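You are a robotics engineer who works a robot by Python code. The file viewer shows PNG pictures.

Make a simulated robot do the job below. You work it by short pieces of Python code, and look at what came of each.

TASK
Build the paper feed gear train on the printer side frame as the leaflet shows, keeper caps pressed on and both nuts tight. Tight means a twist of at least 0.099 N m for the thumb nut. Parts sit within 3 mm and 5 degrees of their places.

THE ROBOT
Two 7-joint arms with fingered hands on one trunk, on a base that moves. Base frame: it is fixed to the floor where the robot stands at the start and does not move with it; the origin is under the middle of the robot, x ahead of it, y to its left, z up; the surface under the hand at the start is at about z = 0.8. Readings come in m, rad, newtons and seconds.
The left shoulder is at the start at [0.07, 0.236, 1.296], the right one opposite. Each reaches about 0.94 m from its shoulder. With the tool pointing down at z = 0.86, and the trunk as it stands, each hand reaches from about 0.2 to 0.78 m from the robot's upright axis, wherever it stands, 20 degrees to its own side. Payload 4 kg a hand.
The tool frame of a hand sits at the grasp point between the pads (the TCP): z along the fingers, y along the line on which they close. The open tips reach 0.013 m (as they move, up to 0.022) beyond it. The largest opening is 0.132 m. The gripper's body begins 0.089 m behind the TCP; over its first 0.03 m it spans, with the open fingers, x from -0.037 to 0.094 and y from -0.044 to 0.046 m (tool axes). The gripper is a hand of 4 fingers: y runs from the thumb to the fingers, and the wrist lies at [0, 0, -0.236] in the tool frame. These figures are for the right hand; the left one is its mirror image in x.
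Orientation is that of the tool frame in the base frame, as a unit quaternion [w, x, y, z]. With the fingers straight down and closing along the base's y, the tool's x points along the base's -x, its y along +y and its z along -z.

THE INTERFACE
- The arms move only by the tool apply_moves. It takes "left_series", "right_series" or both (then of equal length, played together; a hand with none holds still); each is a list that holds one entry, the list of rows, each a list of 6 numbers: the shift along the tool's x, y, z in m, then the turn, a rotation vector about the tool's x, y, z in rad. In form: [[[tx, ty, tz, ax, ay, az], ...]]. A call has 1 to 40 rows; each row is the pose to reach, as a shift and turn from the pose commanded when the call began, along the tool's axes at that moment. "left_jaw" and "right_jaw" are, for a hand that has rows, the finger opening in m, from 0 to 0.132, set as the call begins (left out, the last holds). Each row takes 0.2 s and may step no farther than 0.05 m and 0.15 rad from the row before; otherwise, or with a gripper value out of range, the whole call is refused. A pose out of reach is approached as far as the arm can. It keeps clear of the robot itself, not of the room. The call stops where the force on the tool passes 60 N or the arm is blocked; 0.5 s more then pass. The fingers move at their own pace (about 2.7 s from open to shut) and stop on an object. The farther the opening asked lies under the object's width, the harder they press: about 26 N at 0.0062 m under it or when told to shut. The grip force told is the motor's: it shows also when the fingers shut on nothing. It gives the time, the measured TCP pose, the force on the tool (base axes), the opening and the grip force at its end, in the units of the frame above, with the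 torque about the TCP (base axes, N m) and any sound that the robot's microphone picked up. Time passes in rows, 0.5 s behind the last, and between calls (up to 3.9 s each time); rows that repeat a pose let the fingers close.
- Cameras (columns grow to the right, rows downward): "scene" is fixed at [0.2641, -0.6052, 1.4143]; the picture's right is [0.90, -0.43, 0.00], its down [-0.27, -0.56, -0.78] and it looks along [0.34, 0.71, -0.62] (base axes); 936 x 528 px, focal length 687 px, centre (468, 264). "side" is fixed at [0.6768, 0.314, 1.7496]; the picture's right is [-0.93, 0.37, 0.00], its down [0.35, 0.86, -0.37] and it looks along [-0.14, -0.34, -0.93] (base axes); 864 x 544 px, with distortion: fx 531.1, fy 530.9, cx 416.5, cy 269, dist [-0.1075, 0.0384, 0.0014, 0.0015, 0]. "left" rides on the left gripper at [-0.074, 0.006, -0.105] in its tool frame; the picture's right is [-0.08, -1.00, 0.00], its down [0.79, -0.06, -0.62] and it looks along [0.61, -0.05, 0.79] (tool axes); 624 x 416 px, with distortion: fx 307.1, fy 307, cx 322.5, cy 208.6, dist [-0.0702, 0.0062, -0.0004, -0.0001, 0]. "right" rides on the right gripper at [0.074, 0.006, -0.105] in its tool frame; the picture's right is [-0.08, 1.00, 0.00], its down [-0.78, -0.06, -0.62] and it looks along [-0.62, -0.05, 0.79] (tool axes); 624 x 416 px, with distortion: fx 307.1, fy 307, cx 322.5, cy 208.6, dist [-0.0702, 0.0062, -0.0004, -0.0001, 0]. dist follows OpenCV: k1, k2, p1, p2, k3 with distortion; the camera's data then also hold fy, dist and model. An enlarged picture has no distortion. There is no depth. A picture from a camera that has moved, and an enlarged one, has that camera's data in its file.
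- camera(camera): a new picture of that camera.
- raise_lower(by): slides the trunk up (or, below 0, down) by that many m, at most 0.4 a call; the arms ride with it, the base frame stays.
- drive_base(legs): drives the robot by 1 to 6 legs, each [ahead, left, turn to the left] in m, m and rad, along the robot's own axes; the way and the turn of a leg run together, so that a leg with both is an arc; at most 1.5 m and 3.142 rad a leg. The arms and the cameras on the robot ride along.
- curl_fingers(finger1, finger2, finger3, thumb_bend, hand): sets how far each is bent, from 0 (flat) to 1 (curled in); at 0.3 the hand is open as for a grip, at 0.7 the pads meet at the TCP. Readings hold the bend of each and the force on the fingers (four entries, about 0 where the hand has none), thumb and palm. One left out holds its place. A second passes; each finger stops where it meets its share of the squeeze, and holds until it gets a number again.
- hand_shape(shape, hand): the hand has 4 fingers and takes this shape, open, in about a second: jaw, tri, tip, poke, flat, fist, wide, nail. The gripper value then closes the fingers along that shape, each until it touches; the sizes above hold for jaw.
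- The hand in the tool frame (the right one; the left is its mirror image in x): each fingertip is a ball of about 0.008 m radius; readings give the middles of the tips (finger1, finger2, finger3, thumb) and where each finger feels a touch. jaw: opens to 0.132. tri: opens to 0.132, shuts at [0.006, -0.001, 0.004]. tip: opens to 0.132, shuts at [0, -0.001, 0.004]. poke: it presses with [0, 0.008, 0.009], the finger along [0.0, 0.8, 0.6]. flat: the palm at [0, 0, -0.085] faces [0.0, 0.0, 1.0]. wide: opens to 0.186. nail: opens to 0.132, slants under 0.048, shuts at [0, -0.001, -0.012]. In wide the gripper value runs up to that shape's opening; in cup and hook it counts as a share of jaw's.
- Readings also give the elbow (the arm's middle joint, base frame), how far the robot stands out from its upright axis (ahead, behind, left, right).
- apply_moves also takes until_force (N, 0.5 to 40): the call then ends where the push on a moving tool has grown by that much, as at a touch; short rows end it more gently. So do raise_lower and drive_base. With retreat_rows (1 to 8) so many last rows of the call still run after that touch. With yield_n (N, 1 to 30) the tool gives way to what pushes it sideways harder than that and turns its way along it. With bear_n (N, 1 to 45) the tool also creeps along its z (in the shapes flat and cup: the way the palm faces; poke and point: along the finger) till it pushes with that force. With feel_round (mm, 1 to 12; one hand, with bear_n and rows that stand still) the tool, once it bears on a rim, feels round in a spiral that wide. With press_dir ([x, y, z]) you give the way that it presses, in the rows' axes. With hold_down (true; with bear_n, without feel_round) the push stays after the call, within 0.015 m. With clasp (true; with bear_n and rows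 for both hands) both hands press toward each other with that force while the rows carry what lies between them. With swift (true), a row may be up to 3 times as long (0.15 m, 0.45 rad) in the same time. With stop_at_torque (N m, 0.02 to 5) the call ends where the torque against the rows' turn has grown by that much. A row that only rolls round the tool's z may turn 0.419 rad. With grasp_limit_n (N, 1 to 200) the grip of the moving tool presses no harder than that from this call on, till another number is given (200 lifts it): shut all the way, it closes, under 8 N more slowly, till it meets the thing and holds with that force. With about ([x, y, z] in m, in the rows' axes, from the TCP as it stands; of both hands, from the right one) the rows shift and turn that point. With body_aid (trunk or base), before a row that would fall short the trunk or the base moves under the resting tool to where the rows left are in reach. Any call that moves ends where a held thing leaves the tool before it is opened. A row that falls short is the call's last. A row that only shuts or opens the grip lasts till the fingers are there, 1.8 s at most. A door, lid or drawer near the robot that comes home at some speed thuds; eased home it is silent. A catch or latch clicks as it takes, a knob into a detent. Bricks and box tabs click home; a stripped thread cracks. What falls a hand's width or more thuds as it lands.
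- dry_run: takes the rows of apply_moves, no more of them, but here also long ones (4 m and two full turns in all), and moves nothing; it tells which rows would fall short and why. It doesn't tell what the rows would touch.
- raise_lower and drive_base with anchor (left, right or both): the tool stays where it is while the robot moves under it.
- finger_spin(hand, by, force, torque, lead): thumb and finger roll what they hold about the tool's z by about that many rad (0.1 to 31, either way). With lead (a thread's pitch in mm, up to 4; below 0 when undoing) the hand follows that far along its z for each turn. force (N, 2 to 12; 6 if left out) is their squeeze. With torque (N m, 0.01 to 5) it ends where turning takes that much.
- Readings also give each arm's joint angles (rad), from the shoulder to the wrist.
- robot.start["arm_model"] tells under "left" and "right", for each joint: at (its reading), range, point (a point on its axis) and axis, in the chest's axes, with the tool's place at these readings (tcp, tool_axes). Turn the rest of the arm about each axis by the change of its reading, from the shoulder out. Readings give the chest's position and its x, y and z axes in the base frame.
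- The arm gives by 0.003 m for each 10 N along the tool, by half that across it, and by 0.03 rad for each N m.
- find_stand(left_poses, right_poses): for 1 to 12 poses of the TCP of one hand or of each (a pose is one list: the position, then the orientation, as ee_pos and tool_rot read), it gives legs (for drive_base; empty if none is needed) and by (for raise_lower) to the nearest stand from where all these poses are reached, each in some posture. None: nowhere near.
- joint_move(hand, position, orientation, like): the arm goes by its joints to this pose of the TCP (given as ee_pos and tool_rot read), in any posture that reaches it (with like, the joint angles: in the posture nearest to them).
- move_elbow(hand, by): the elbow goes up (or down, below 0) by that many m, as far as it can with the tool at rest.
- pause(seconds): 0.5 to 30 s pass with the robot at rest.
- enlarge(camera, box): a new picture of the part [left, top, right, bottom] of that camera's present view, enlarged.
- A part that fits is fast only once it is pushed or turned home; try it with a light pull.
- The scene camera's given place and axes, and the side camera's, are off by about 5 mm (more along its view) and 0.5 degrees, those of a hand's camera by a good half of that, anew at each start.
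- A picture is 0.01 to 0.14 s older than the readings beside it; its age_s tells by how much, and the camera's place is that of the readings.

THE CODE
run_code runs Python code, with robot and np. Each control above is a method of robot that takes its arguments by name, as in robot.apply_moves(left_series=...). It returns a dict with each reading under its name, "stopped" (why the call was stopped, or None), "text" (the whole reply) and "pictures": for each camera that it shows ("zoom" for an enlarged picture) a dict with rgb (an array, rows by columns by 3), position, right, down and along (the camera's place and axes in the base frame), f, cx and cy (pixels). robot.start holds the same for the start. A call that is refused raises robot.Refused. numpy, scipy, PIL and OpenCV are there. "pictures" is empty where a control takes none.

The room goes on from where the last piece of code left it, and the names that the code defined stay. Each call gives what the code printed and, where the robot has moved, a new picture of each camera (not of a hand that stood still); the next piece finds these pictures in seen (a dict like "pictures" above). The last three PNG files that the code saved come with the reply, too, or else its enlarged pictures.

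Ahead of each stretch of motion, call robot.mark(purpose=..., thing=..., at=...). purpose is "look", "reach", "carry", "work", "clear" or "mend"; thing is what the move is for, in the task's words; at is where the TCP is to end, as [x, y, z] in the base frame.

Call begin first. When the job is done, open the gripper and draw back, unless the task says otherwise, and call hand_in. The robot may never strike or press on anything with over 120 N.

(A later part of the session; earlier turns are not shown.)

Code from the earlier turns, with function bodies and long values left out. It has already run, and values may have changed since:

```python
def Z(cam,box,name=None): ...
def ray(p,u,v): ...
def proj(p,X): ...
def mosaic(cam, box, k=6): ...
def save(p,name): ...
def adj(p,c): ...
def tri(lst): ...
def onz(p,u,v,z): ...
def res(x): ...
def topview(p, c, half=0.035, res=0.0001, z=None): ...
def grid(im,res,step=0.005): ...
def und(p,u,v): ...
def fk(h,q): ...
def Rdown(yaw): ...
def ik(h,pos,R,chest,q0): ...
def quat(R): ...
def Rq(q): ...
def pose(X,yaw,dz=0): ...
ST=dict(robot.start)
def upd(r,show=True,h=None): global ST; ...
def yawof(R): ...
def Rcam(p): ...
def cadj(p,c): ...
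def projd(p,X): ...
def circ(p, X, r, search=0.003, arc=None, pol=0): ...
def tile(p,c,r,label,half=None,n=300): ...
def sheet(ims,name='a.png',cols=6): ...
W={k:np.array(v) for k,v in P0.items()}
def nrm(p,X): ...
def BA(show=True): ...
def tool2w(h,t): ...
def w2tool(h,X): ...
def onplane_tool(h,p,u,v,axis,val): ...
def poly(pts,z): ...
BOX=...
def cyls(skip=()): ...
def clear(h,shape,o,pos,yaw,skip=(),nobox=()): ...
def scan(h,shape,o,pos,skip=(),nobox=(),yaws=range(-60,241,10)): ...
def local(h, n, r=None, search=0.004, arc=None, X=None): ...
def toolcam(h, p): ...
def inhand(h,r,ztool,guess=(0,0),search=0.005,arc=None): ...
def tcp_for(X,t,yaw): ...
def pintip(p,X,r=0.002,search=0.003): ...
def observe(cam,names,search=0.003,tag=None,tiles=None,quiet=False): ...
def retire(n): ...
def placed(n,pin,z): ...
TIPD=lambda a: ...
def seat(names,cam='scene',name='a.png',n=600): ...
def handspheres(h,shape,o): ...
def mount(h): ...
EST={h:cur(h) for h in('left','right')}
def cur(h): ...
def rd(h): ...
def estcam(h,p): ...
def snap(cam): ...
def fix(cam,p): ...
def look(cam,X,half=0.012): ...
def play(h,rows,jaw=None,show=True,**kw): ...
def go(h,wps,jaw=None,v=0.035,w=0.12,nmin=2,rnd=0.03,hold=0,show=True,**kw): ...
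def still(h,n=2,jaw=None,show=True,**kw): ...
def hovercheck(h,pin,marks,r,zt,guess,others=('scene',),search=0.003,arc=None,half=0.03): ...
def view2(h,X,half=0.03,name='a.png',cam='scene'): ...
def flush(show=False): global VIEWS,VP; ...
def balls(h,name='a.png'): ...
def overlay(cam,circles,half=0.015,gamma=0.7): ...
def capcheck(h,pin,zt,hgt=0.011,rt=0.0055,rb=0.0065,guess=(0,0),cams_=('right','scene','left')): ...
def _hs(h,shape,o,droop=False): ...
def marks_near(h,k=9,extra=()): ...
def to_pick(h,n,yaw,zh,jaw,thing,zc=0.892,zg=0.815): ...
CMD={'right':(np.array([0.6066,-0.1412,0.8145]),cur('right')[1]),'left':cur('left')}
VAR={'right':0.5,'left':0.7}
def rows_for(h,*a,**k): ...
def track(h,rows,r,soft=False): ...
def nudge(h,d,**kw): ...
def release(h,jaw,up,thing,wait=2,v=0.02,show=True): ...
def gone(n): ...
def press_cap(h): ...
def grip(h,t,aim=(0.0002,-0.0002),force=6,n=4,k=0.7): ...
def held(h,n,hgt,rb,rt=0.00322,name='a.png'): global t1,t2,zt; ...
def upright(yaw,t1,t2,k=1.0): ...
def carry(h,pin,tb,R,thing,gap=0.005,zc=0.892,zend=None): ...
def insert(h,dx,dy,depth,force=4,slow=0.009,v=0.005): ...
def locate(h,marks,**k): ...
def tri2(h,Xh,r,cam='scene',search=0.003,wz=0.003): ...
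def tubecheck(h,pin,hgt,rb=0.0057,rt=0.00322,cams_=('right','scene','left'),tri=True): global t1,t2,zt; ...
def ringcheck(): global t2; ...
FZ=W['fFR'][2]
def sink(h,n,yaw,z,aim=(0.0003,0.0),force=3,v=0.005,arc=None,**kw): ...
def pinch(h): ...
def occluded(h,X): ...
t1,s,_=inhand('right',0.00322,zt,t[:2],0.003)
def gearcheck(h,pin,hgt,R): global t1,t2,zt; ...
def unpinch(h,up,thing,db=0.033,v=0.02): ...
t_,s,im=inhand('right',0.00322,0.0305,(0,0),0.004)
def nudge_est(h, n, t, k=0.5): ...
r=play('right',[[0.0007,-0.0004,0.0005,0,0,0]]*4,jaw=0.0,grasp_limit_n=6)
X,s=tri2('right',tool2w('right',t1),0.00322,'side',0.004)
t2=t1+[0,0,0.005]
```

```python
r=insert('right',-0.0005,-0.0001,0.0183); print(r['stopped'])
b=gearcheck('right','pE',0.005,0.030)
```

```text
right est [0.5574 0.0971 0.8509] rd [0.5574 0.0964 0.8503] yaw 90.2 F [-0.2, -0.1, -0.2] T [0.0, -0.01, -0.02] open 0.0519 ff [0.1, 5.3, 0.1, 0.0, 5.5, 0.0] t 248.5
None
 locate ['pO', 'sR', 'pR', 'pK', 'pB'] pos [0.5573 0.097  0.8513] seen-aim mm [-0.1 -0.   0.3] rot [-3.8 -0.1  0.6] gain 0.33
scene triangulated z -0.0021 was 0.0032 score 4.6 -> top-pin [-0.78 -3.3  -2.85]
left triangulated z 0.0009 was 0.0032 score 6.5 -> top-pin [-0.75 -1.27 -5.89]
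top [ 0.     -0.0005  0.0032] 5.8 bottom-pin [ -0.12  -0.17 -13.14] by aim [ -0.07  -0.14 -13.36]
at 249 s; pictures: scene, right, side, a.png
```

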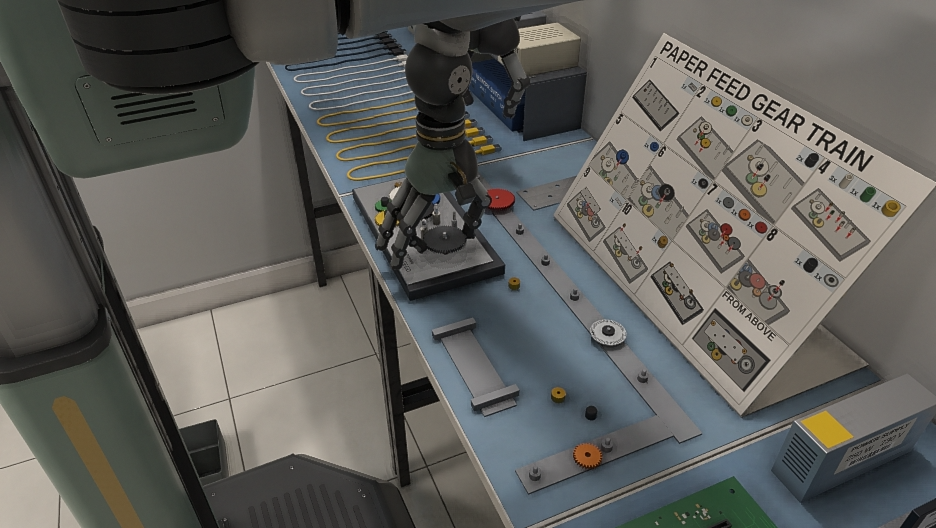

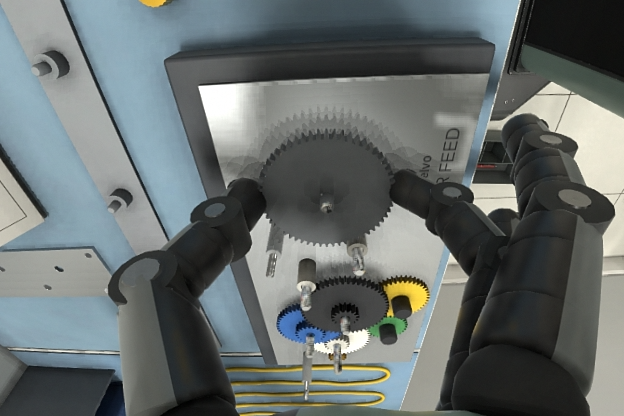

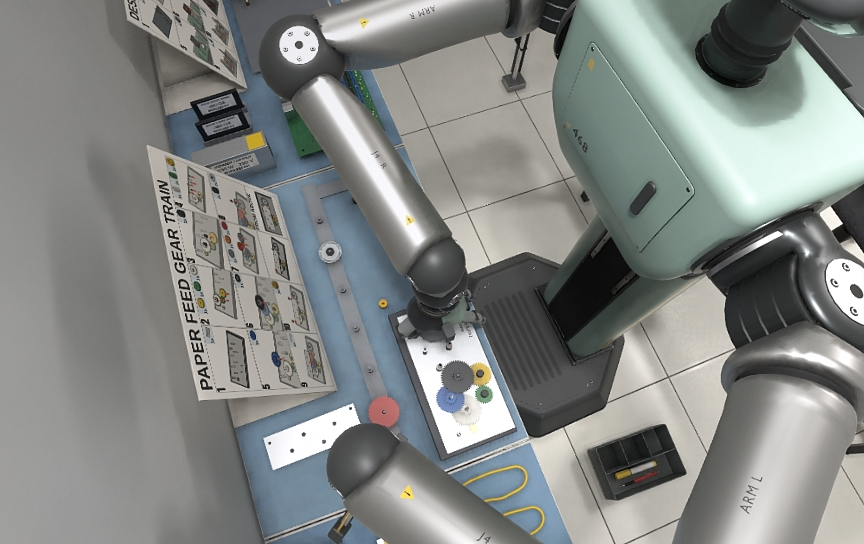

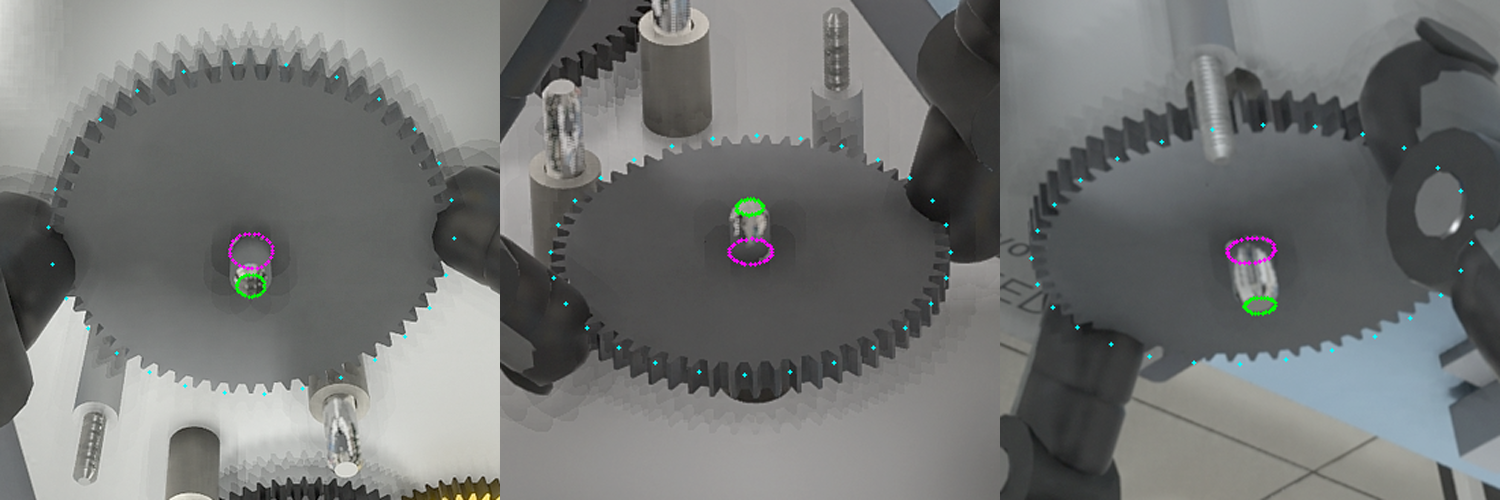

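```python
r=release('right',0.063,0.040,'grey gear')
W['grey']=np.r_[W['pE'][:2],FZ+0.023]
locate('right',marks_near('right'))
sheet(seat(['grey'],'scene')+seat(['grey'],'left')+seat(['grey'],'right'),'a.png')
print(BOX); print(W['orange'],W['peg2'],W['cap2'],W['nutB'])
for DROOP in (True,):
    scan('right','nail',0.038,[*W['orange'][:2],0.8025],skip=('orange',),nobox=('strip2',))
    scan('right','nail',0.034,[*W['pO'][:2],0.850],skip=('pO',),yaws=range(-50,241,10))
    scan('right','nail',0.034,[*W['pO'][:2],0.843],skip=('pO',),yaws=range(-50,241,10))
```

```text
right est [0.5574 0.0971 0.891 ] rd [0.5564 0.096  0.8909] yaw 90.2 F [0.0, 0.7, -0.2] T [-0.01, -0.02, -0.03] open 0.0621 ff [0.1, 0.1, 0.0, 0.0, 0.0, 0.0] t 251.5
 locate ['pE', 'sR', 'pR', 'pK', 'pB', 'pW', 'sL'] pos [0.5575 0.0966 0.8917] seen-aim mm [ 0.2 -0.5  0.6] rot [-0.9  0.9  0.2] gain 0.28
{'base': (array([[0.6244, 0.0419],
       [0.4854, 0.0461],
       [0.4945, 0.3133],
       [0.6337, 0.3093]]), 0.821), 'fplate': (array([[0.488 , 0.0558],
       [0.611 , 0.0521],
       [0.6194, 0.3028],
       [0.4963, 0.307 ]]), 0.8237), 'rail1': (array([[ 0.5379, -0.1569],
       [ 0.482 , -0.1537],
       [ 0.4828, -0.1464],
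       [ 0.5386, -0.1496]]), 0.812), 'rail2': (array([[ 0.5423, -0.0363],
       [ 0.4862, -0.0341],
       [ 0.4871, -0.0256],
       [ 0.5432, -0.0282]]), 0.812), 'rest': (array([[ 0.53  , -0.1656],
       [ 0.491 , -0.1635],
       [ 0.4957, -0.0156],
       [ 0.5349, -0.0168]]), 0.803), 'strip1': (array([[ 0.6903, -0.2851],
       [ 0.6613, -0.2846],
       [ 0.6807,  0.3072],
       [ 0.7101,  0.3064]]), 0.803), 'strip2': (array([[ 0.6607, -0.2755],
       [ 0.4867, -0.2691],
       [ 0.4886, -0.2397],
       [ 0.6617, -0.2457]]), 0.803), 'cover': (array([[0.7378, 0.1627],
       [0.7383, 0.2189],
       [0.9036, 0.2177],
       [0.9031, 0.1613]]), 0.803)}
[ 0.5606 -0.2597  0.8073] [ 0.5874 -0.2579  0.8177] [ 0.5954 -0.2138  0.8104] [ 0.5745 -0.1783  0.8113]
right nail -60:-2peg2 -50:3peg2 -40:2nutB -30:-9nutB -20:-7nutB -10:7 0:-8rail1 10:-9nutB 20:1rail1 30:-5rail1 40:1rest 50:5 60:0peg2 70:-4peg2 80:-9peg2 90:-10peg2 100:-10peg2 110:-8peg2 120:-3peg2 130:1peg2 140:3cap2 150:3cap2 160:7 170:13 180:20 190:22 200:19 210:15 220:11 230:6 240:2peg2
right nail -50:1pR -40:-3blue -30:-3black -20:-3black -10:-3blue 0:-3black 10:-3black 20:-3black 30:0black 40:-2cap1 50:2cap1 60:4sR 70:-2sR 80:-4sR 90:-2sR 100:4sR 110:6 120:2pR 130:-0pR 140:0pR 150:3pR 160:5 170:1grey 180:-0grey 190:1grey 200:2pE 210:-0grey 220:-0grey 230:2grey 240:5
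right nail -50:-5pR -40:-8blue -30:-8black -20:-8black -10:-8blue 0:-8black 10:-8black 20:-8black 30:-3pE 40:-4cap1 50:-2grey 60:-2grey 70:-5sR 80:-11sR 90:-5sR 100:2sR 110:3pR 120:-3pR 130:-7pR 140:-6pR 150:-1pR 160:-0grey 170:-1grey 180:-3grey 190:-3pE 200:-5pE 210:-2grey 220:-2grey 230:-0grey 240:-0grey
at 252 s; pictures: scene, right, side, a.png
```

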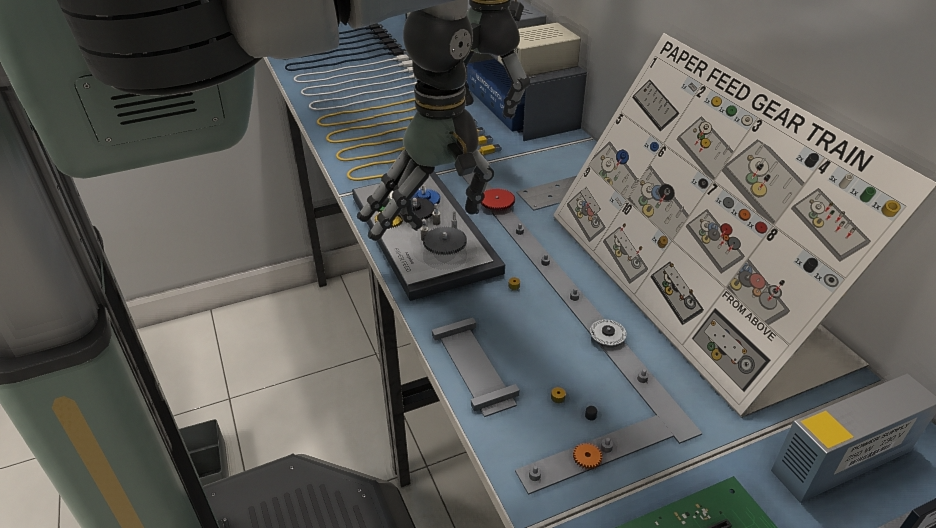

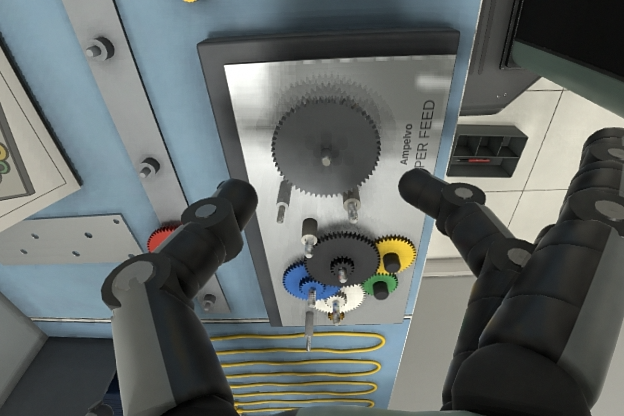

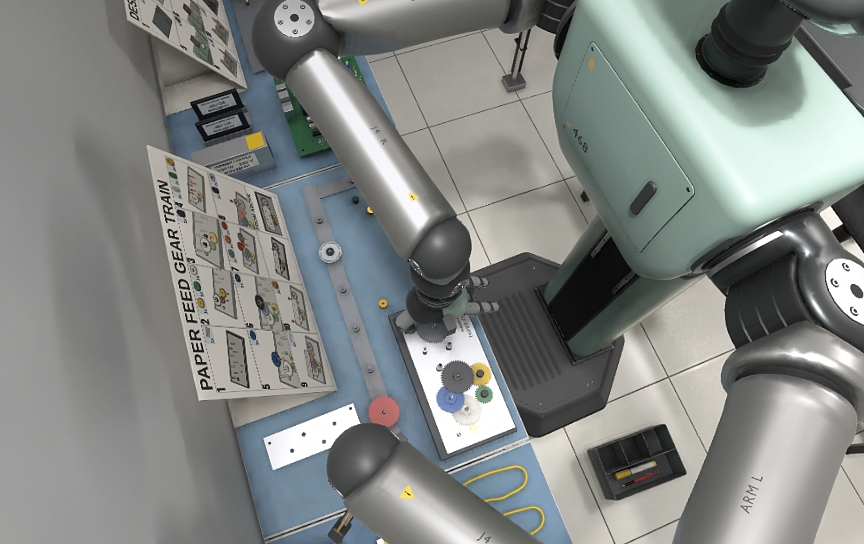

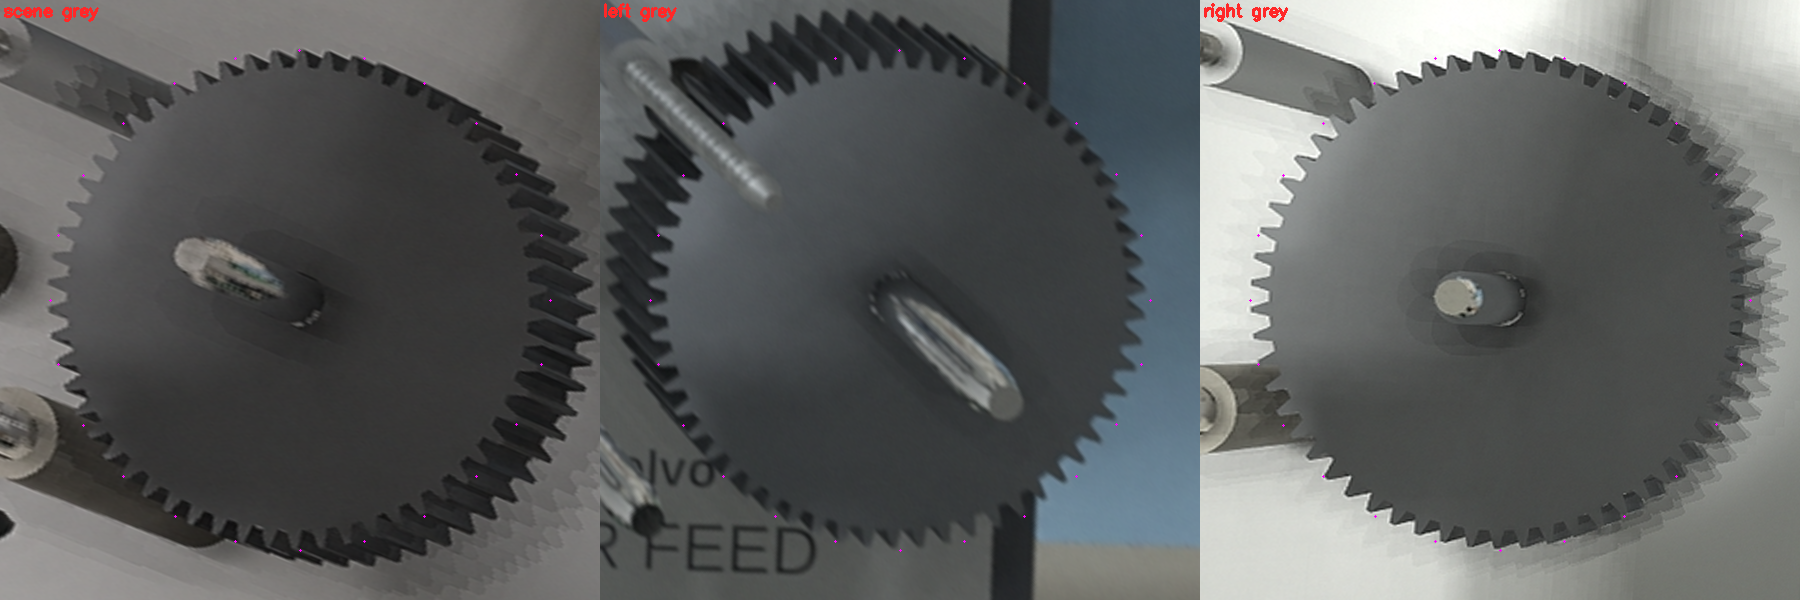

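```python
scan('right','nail',0.038,[*W['orange'][:2],0.8025],skip=('orange',),nobox=('strip2',),yaws=range(40,60,2))
scan('right','nail',0.034,[*W['pO'][:2],0.847],skip=('pO',),yaws=range(98,120,2))
rows=rows_for('right',[([*W['orange'][:2],0.87],50),([*W['orange'][:2],0.802],50),([*W['orange'][:2],0.89],50),([*W['pO'][:2],0.892],106),([*W['pO'][:2],0.845],106)],v=0.049,w=0.149)
tx=robot.dry_run(right_series=[rows])['text']; print(tx)
if 'every row is in reach' in tx:
    robot.mark(purpose='reach',thing='orange gear',at=[float(W['orange'][0]),float(W['orange'][1]),0.802])
    upd(robot.hand_shape(shape='nail',hand='right'),False)
    to_pick('right','orange',50,0.826,0.038,'orange gear',zg=0.802)
    print(ST['right_fingertips'])
    view2('right',W['orange'],0.04,cam='side')
```

```text
right nail 40:1rest 42:2rest 44:3rest 46:4 48:6 50:5 52:4peg2 54:3peg2 56:2peg2 58:1peg2
right nail 98:1sR 100:3sR 102:4sR 104:5 106:7 108:6 110:4 112:3pR 114:2pR 116:1pR 118:1pR
every row is in reach
right fingertips at the last pose, as now bent (base frame): [[0.453, 0.087, 0.856], [0.507, 0.127, 0.839], [0.441, 0.132, 0.855], [0.584, 0.149, 0.84]]
right est [ 0.5606 -0.2597  0.826 ] rd [ 0.5595 -0.2599  0.8256] yaw 49.9 F [0.9, 0.7, -0.3] T [0.01, -0.01, -0.02] open 0.0381 ff [0.0, 0.0, 0.1, 0.0, 0.0, 0.0] t 256.3
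 locate ['orange', 'cap2', 'nutB'] pos [ 0.5597 -0.259   0.8262] seen-aim mm [-0.9  0.7  0.2] rot [ 0.9 -3.  -4.8] gain 0.64
orange in tool [ 0.     -0.0011  0.0189]
[[0.023, 0.1019, -0.0106], [0.0, 0.0263, -0.0109], [-0.0237, 0.1031, -0.0121], [0.0001, -0.0288, -0.0116]]
at 256 s; pictures: scene, right, side, a.png
```

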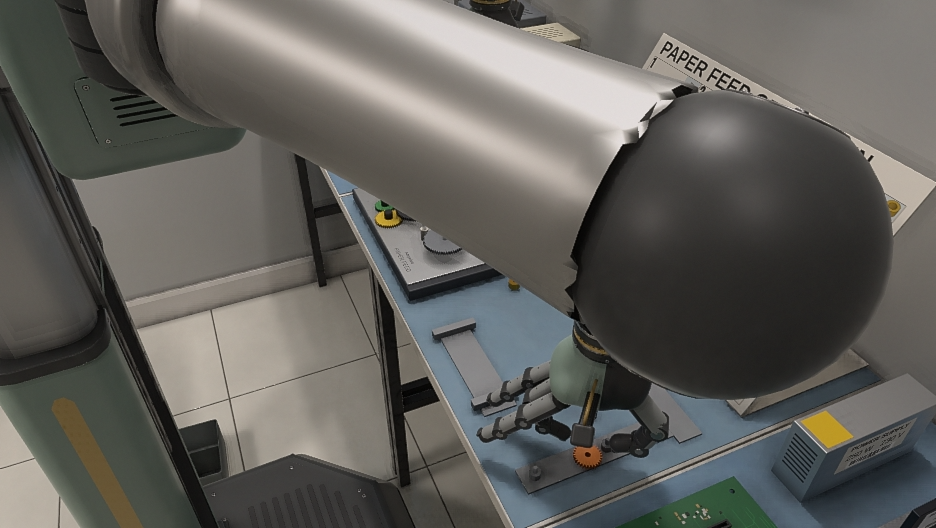

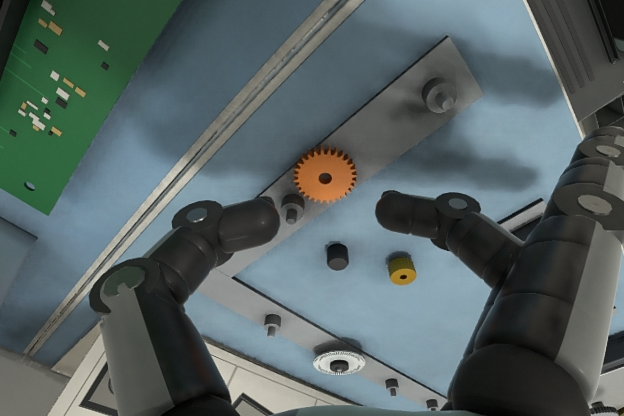

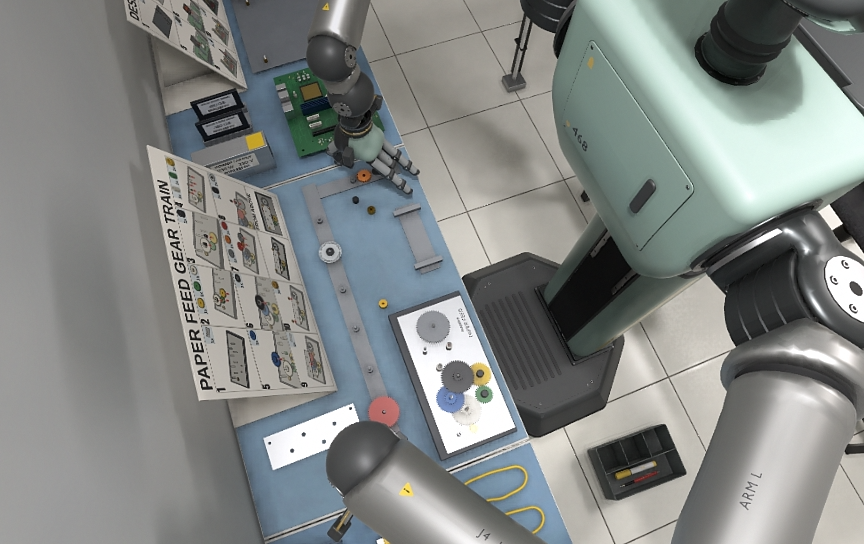

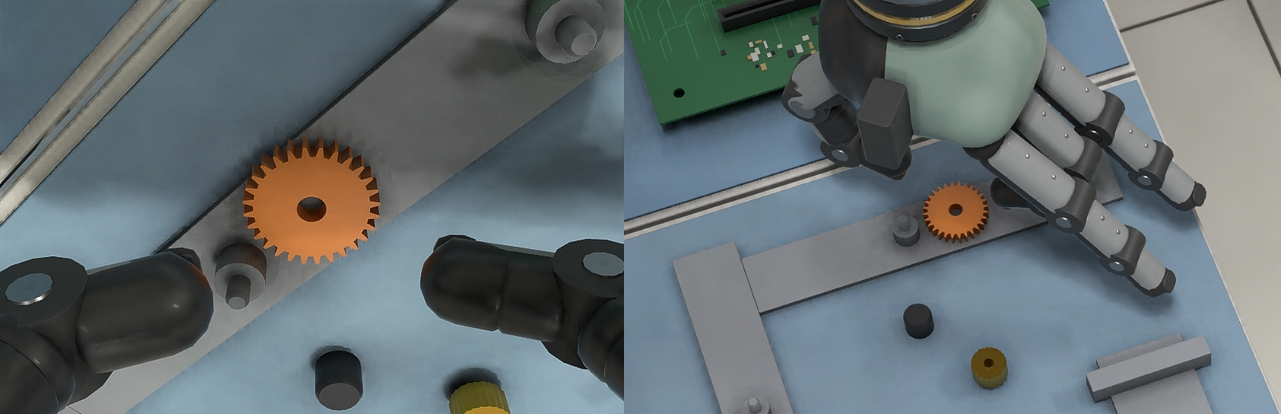

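```python
t=sink('right','orange',50,0.7995,aim=(0.0002,-0.0011),force=3,v=0.004,jaw=0.0348)
print(ST['stopped'],ST['right_touch'],ST['right_finger forces'])
view2('right',W['orange'],0.03,cam='scene')
```

```text
right est [ 0.5599 -0.2588  0.801 ] rd [ 0.5592 -0.2591  0.801 ] yaw 49.9 F [-0.9, -0.5, -0.4] T [0.01, 0.0, 0.0] open 0.0346 ff [0.0, 0.5, 0.0, 0.0, 0.0, 0.0] t 258.6
  TEXT: ["stopped in row 8 (right hand): the force on the tool changed by as much as was asked; the commanded pose now lies on the row's line, as far along as the tool got"]
 locate ['orange', 'cap2', 'nutB'] pos [ 0.5601 -0.2591  0.8014] seen-aim mm [ 0.2 -0.2  0.4] rot [ 1.1 -4.3 -5.7] gain 0.41
orange in tool [ 0.0001 -0.0008 -0.0059] direct [ 0.0001 -0.0008 -0.0059] 8.7 tips [[0.0229, 0.1028, -0.0114], [-0.0001, 0.0256, -0.0112], [-0.0226, 0.1014, -0.0119], [-0.0004, -0.0268, -0.0132]]
stopped in row 8 (right hand): the force on the tool changed by as much as was asked; the commanded pose now lies on the row's line, as far along as the tool got [None, [0.0029, 0.0208, -0.0032], None, None] [0.0, 0.5, 0.0, 0.0, 0.0, 0.0]
at 259 s; pictures: scene, right, side, a.png
```

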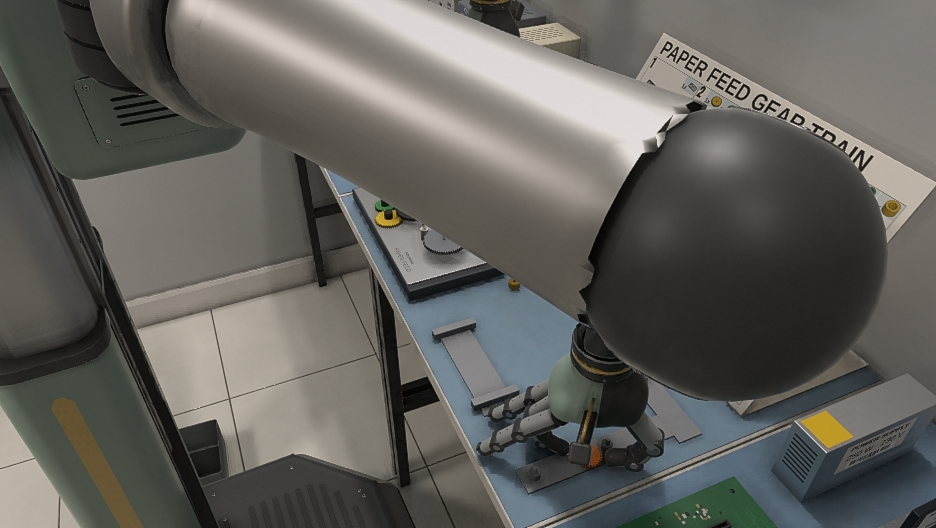

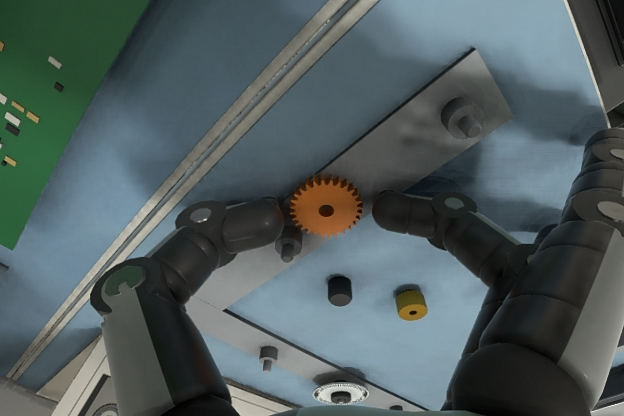

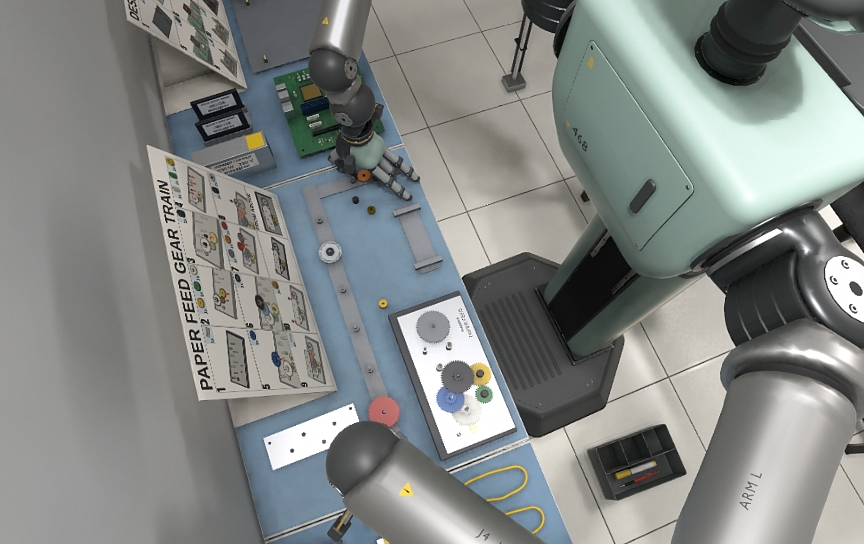

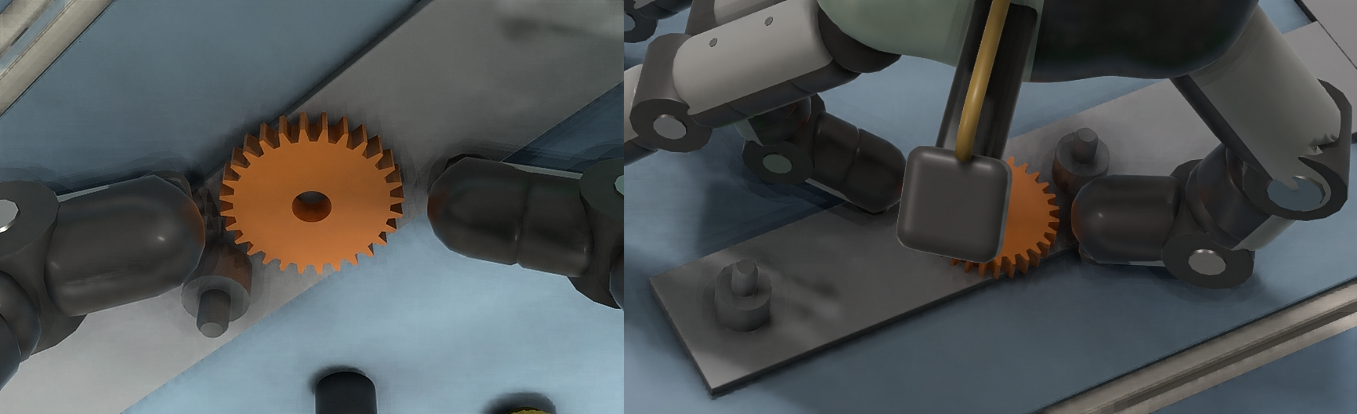

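```python
r=still('right',1,jaw=0.0,grasp_limit_n=5,bear_n=3); print(r['right_fingertips'],r['right_touch'])
held('right','orange',0.005,0.015)
```

```text
right est [ 0.56   -0.2589  0.8006] rd [ 0.5596 -0.26    0.8006] yaw 49.8 F [-2.0, 1.2, 4.4] T [0.21, 0.23, -0.03] open 0.02 ff [1.4, 4.1, 2.0, 0.0, 4.0, 0.0] t 260.3
[[0.0233, 0.0948, -0.005], [0.0003, 0.0155, -0.011], [-0.0232, 0.0929, -0.0053], [0.0003, -0.0218, -0.0135]] [[0.0225, 0.0956, 0.0006], [0.0004, 0.0116, -0.0055], [-0.0231, 0.0933, 0.0017], [-0.0001, -0.0154, -0.0061]]
 locate ['cap2', 'nutB'] pos [ 0.5594 -0.2582  0.8017] seen-aim mm [-0.6  0.7  1.1] rot [ 5.3  1.5 -1.7] gain 0.31
was [ 0.0003 -0.0019 -0.0056] top [ 0.0001 -0.0021 -0.0056] 9.2 bottom [-0.0003 -0.002  -0.0006] 4.3
at 260 s; pictures: scene, right, side, a.png
```

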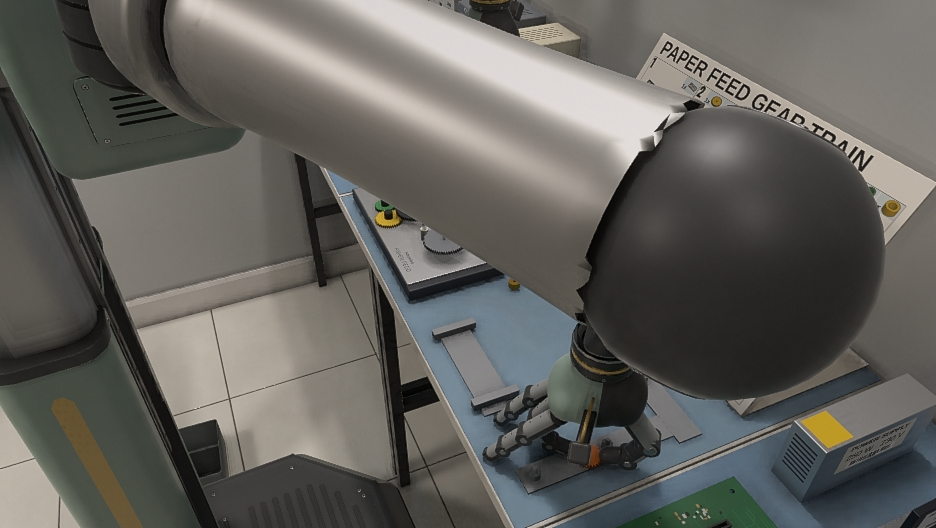

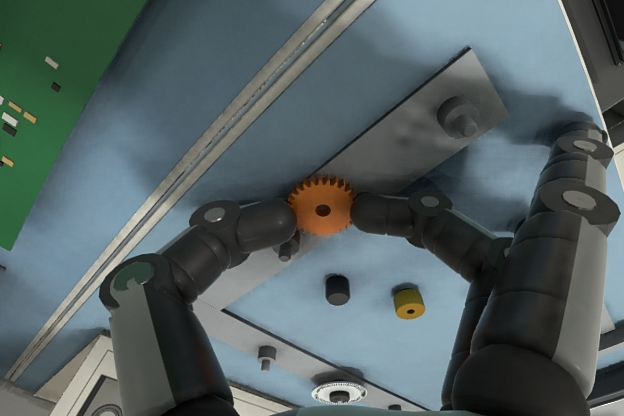

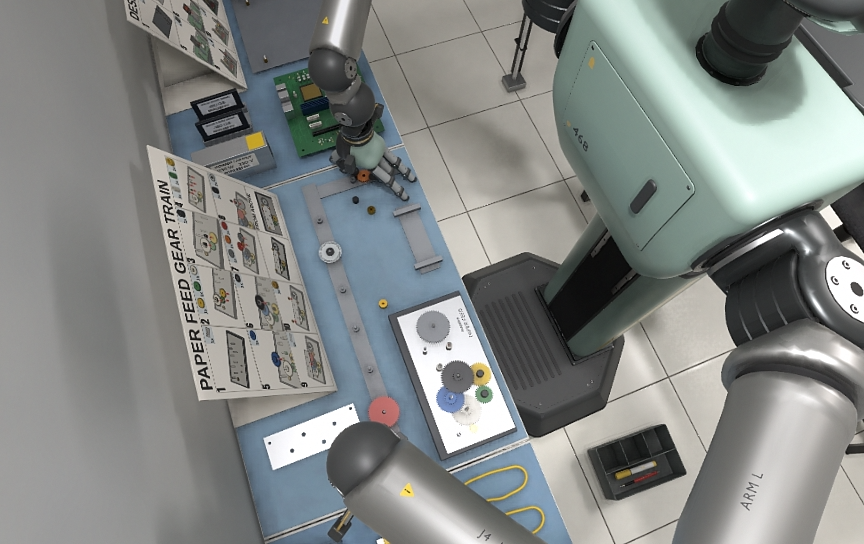

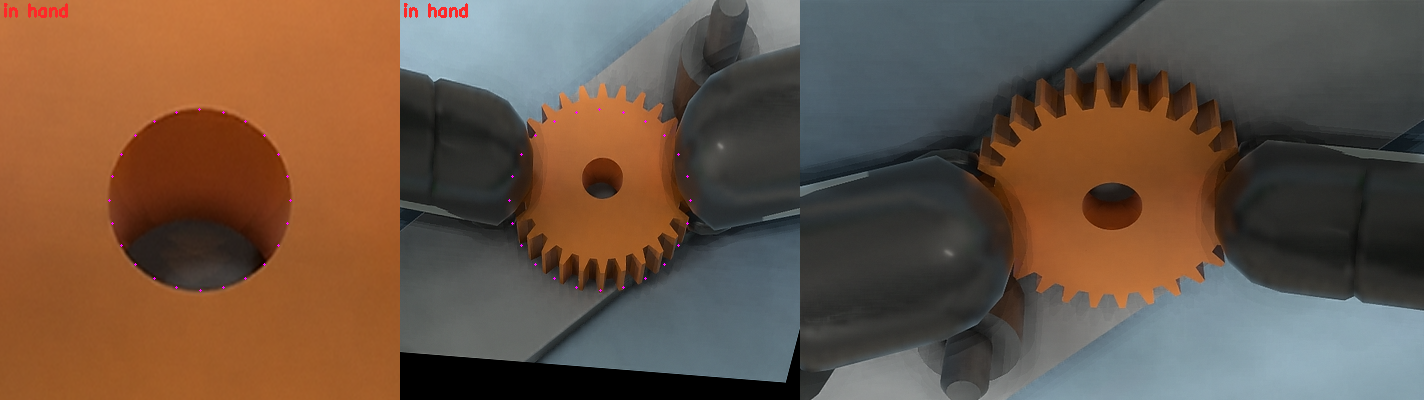

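```python
t2=t1+[0,0,0.005]; gone('orange')
carry('right','pO',t2,106,'orange gear',gap=0.006,zc=0.888,zend=0.846)
print(ST['right_fingertips'])
b=gearcheck('right','pO',0.005,0.015)
```

```text
right est [0.5425 0.1375 0.8616] rd [0.541  0.135  0.8595] yaw 106.1 F [-0.3, -0.2, 0.5] T [-0.01, 0.02, 0.03] open 0.018 ff [0.1, 4.3, 0.0, 0.1, 4.3, 0.0] t 265.3
[[0.0227, 0.0822, 0.0017], [0.0001, 0.0159, -0.0104], [-0.023, 0.0831, 0.0024], [-0.0005, -0.0218, -0.0114]]
 locate ['pE', 'sR', 'pK', 'pB', 'pW', 'sL', 'red'] pos [0.5414 0.1365 0.8605] seen-aim mm [-1.2 -0.9 -1.1] rot [2.8 1.  0.7] gain 0.68
scene triangulated z -0.0044 was -0.0056 score 6.6 -> top-pin [-0.93 -0.98  8.75]
left triangulated z -0.004 was -0.0056 score 3.2 -> top-pin [-0.91 -0.77  8.32]
top [ 0.0012 -0.0023 -0.0056] 8.8 bottom-pin [-0.69 -1.96  4.89] by aim [-0.32 -1.66  5.25]
at 265 s; pictures: scene, right, side, a.png
```

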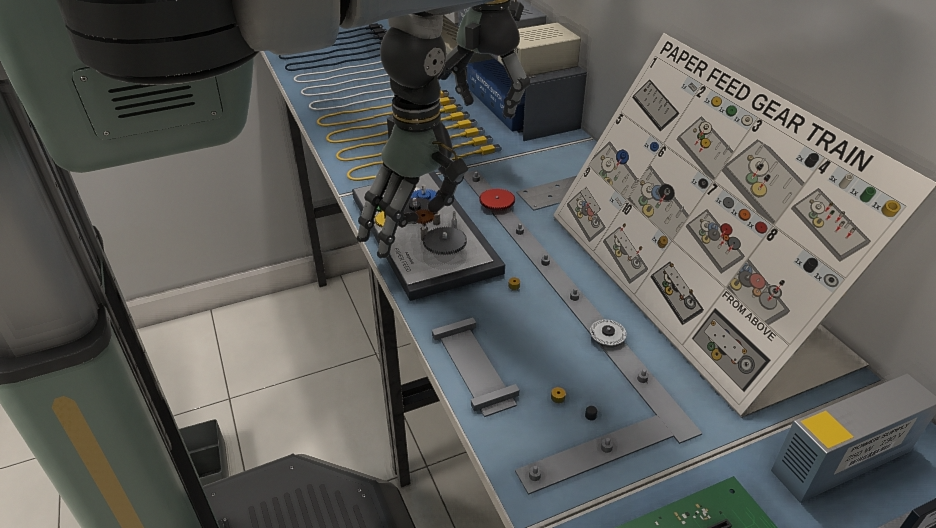

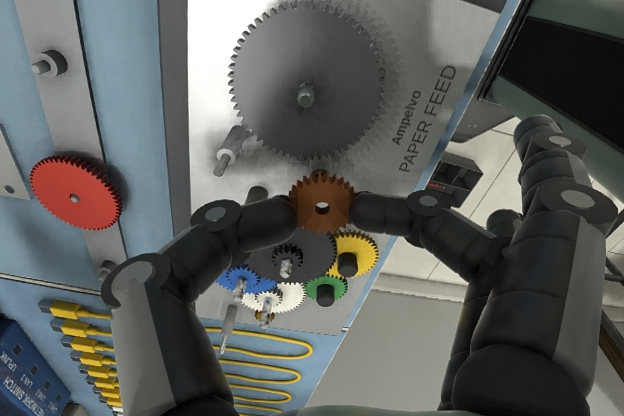

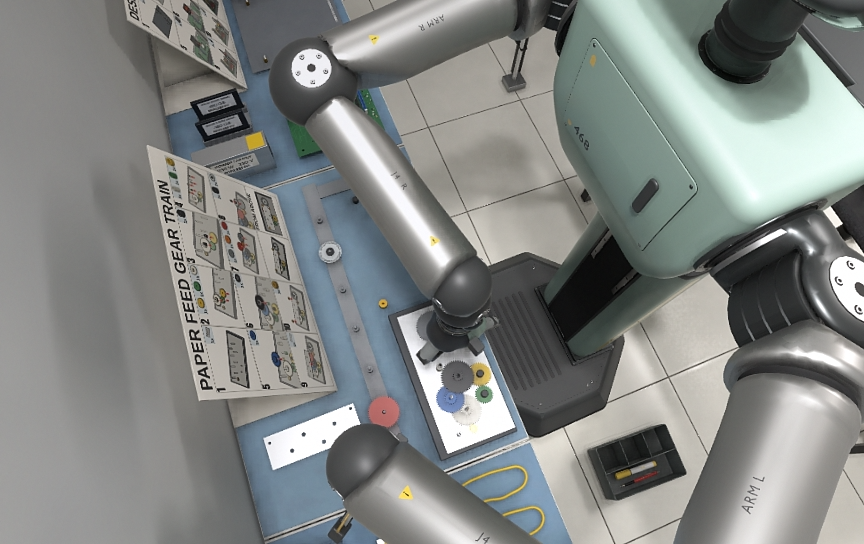

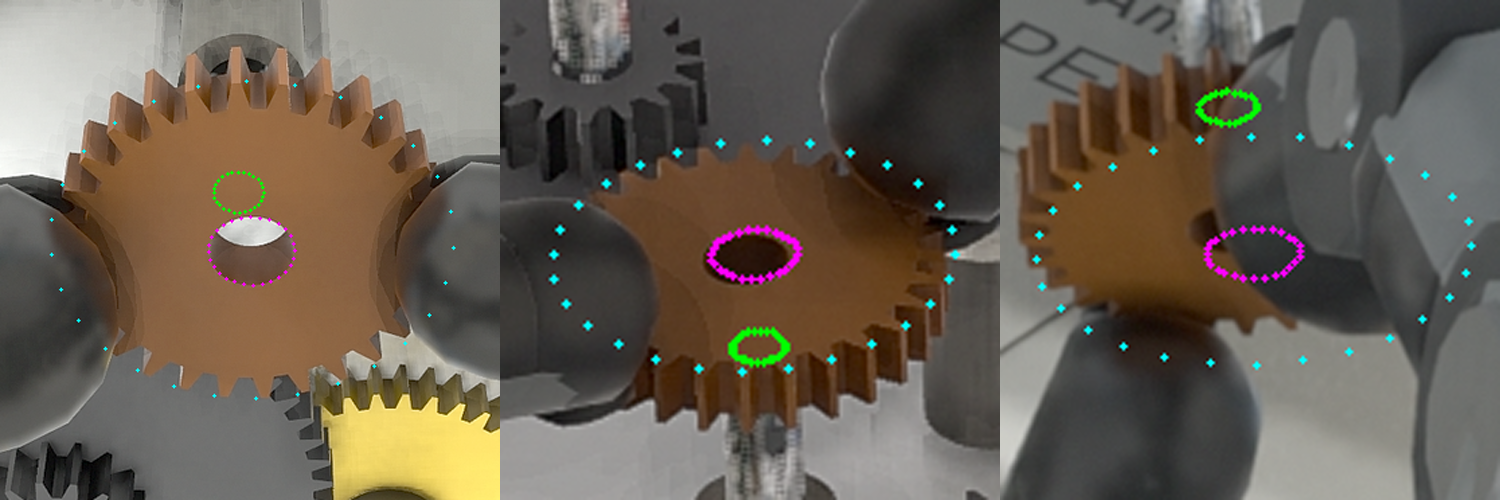

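```python
zt=-0.0041; t1=np.array([0.0002,-0.0022,zt])
r=insert('right',0.00065,0.0006,0.0145,slow=0.008); print(r['stopped'])
b=gearcheck('right','pO',0.005,0.015)
```

```text
right est [0.5424 0.1374 0.8464] rd [0.5426 0.1367 0.8442] yaw 106.1 F [1.0, 0.3, -0.5] T [-0.02, -0.01, -0.03] open 0.0178 ff [0.1, 4.3, 0.0, 0.0, 4.7, 0.1] t 267.0
None
 locate ['pE', 'sR', 'pK', 'pB', 'pW', 'red'] pos [0.5419 0.1375 0.8462] seen-aim mm [-0.5  0.1 -0.1] rot [2.4 0.7 0.2] gain 0.42
scene triangulated z -0.0061 was -0.0041 score 7.4 -> top-pin [-0.16  1.25 -3.82]
left triangulated z -0.0063 was -0.0041 score 3.7 -> top-pin [-1.07  2.28 -3.67]
top [-0.0031 -0.0029 -0.0041] 8.2 bottom-pin [ -0.74   3.34 -10.84] by aim [ -0.47   3.27 -10.78]
at 267 s; pictures: scene, right, side, a.png
```

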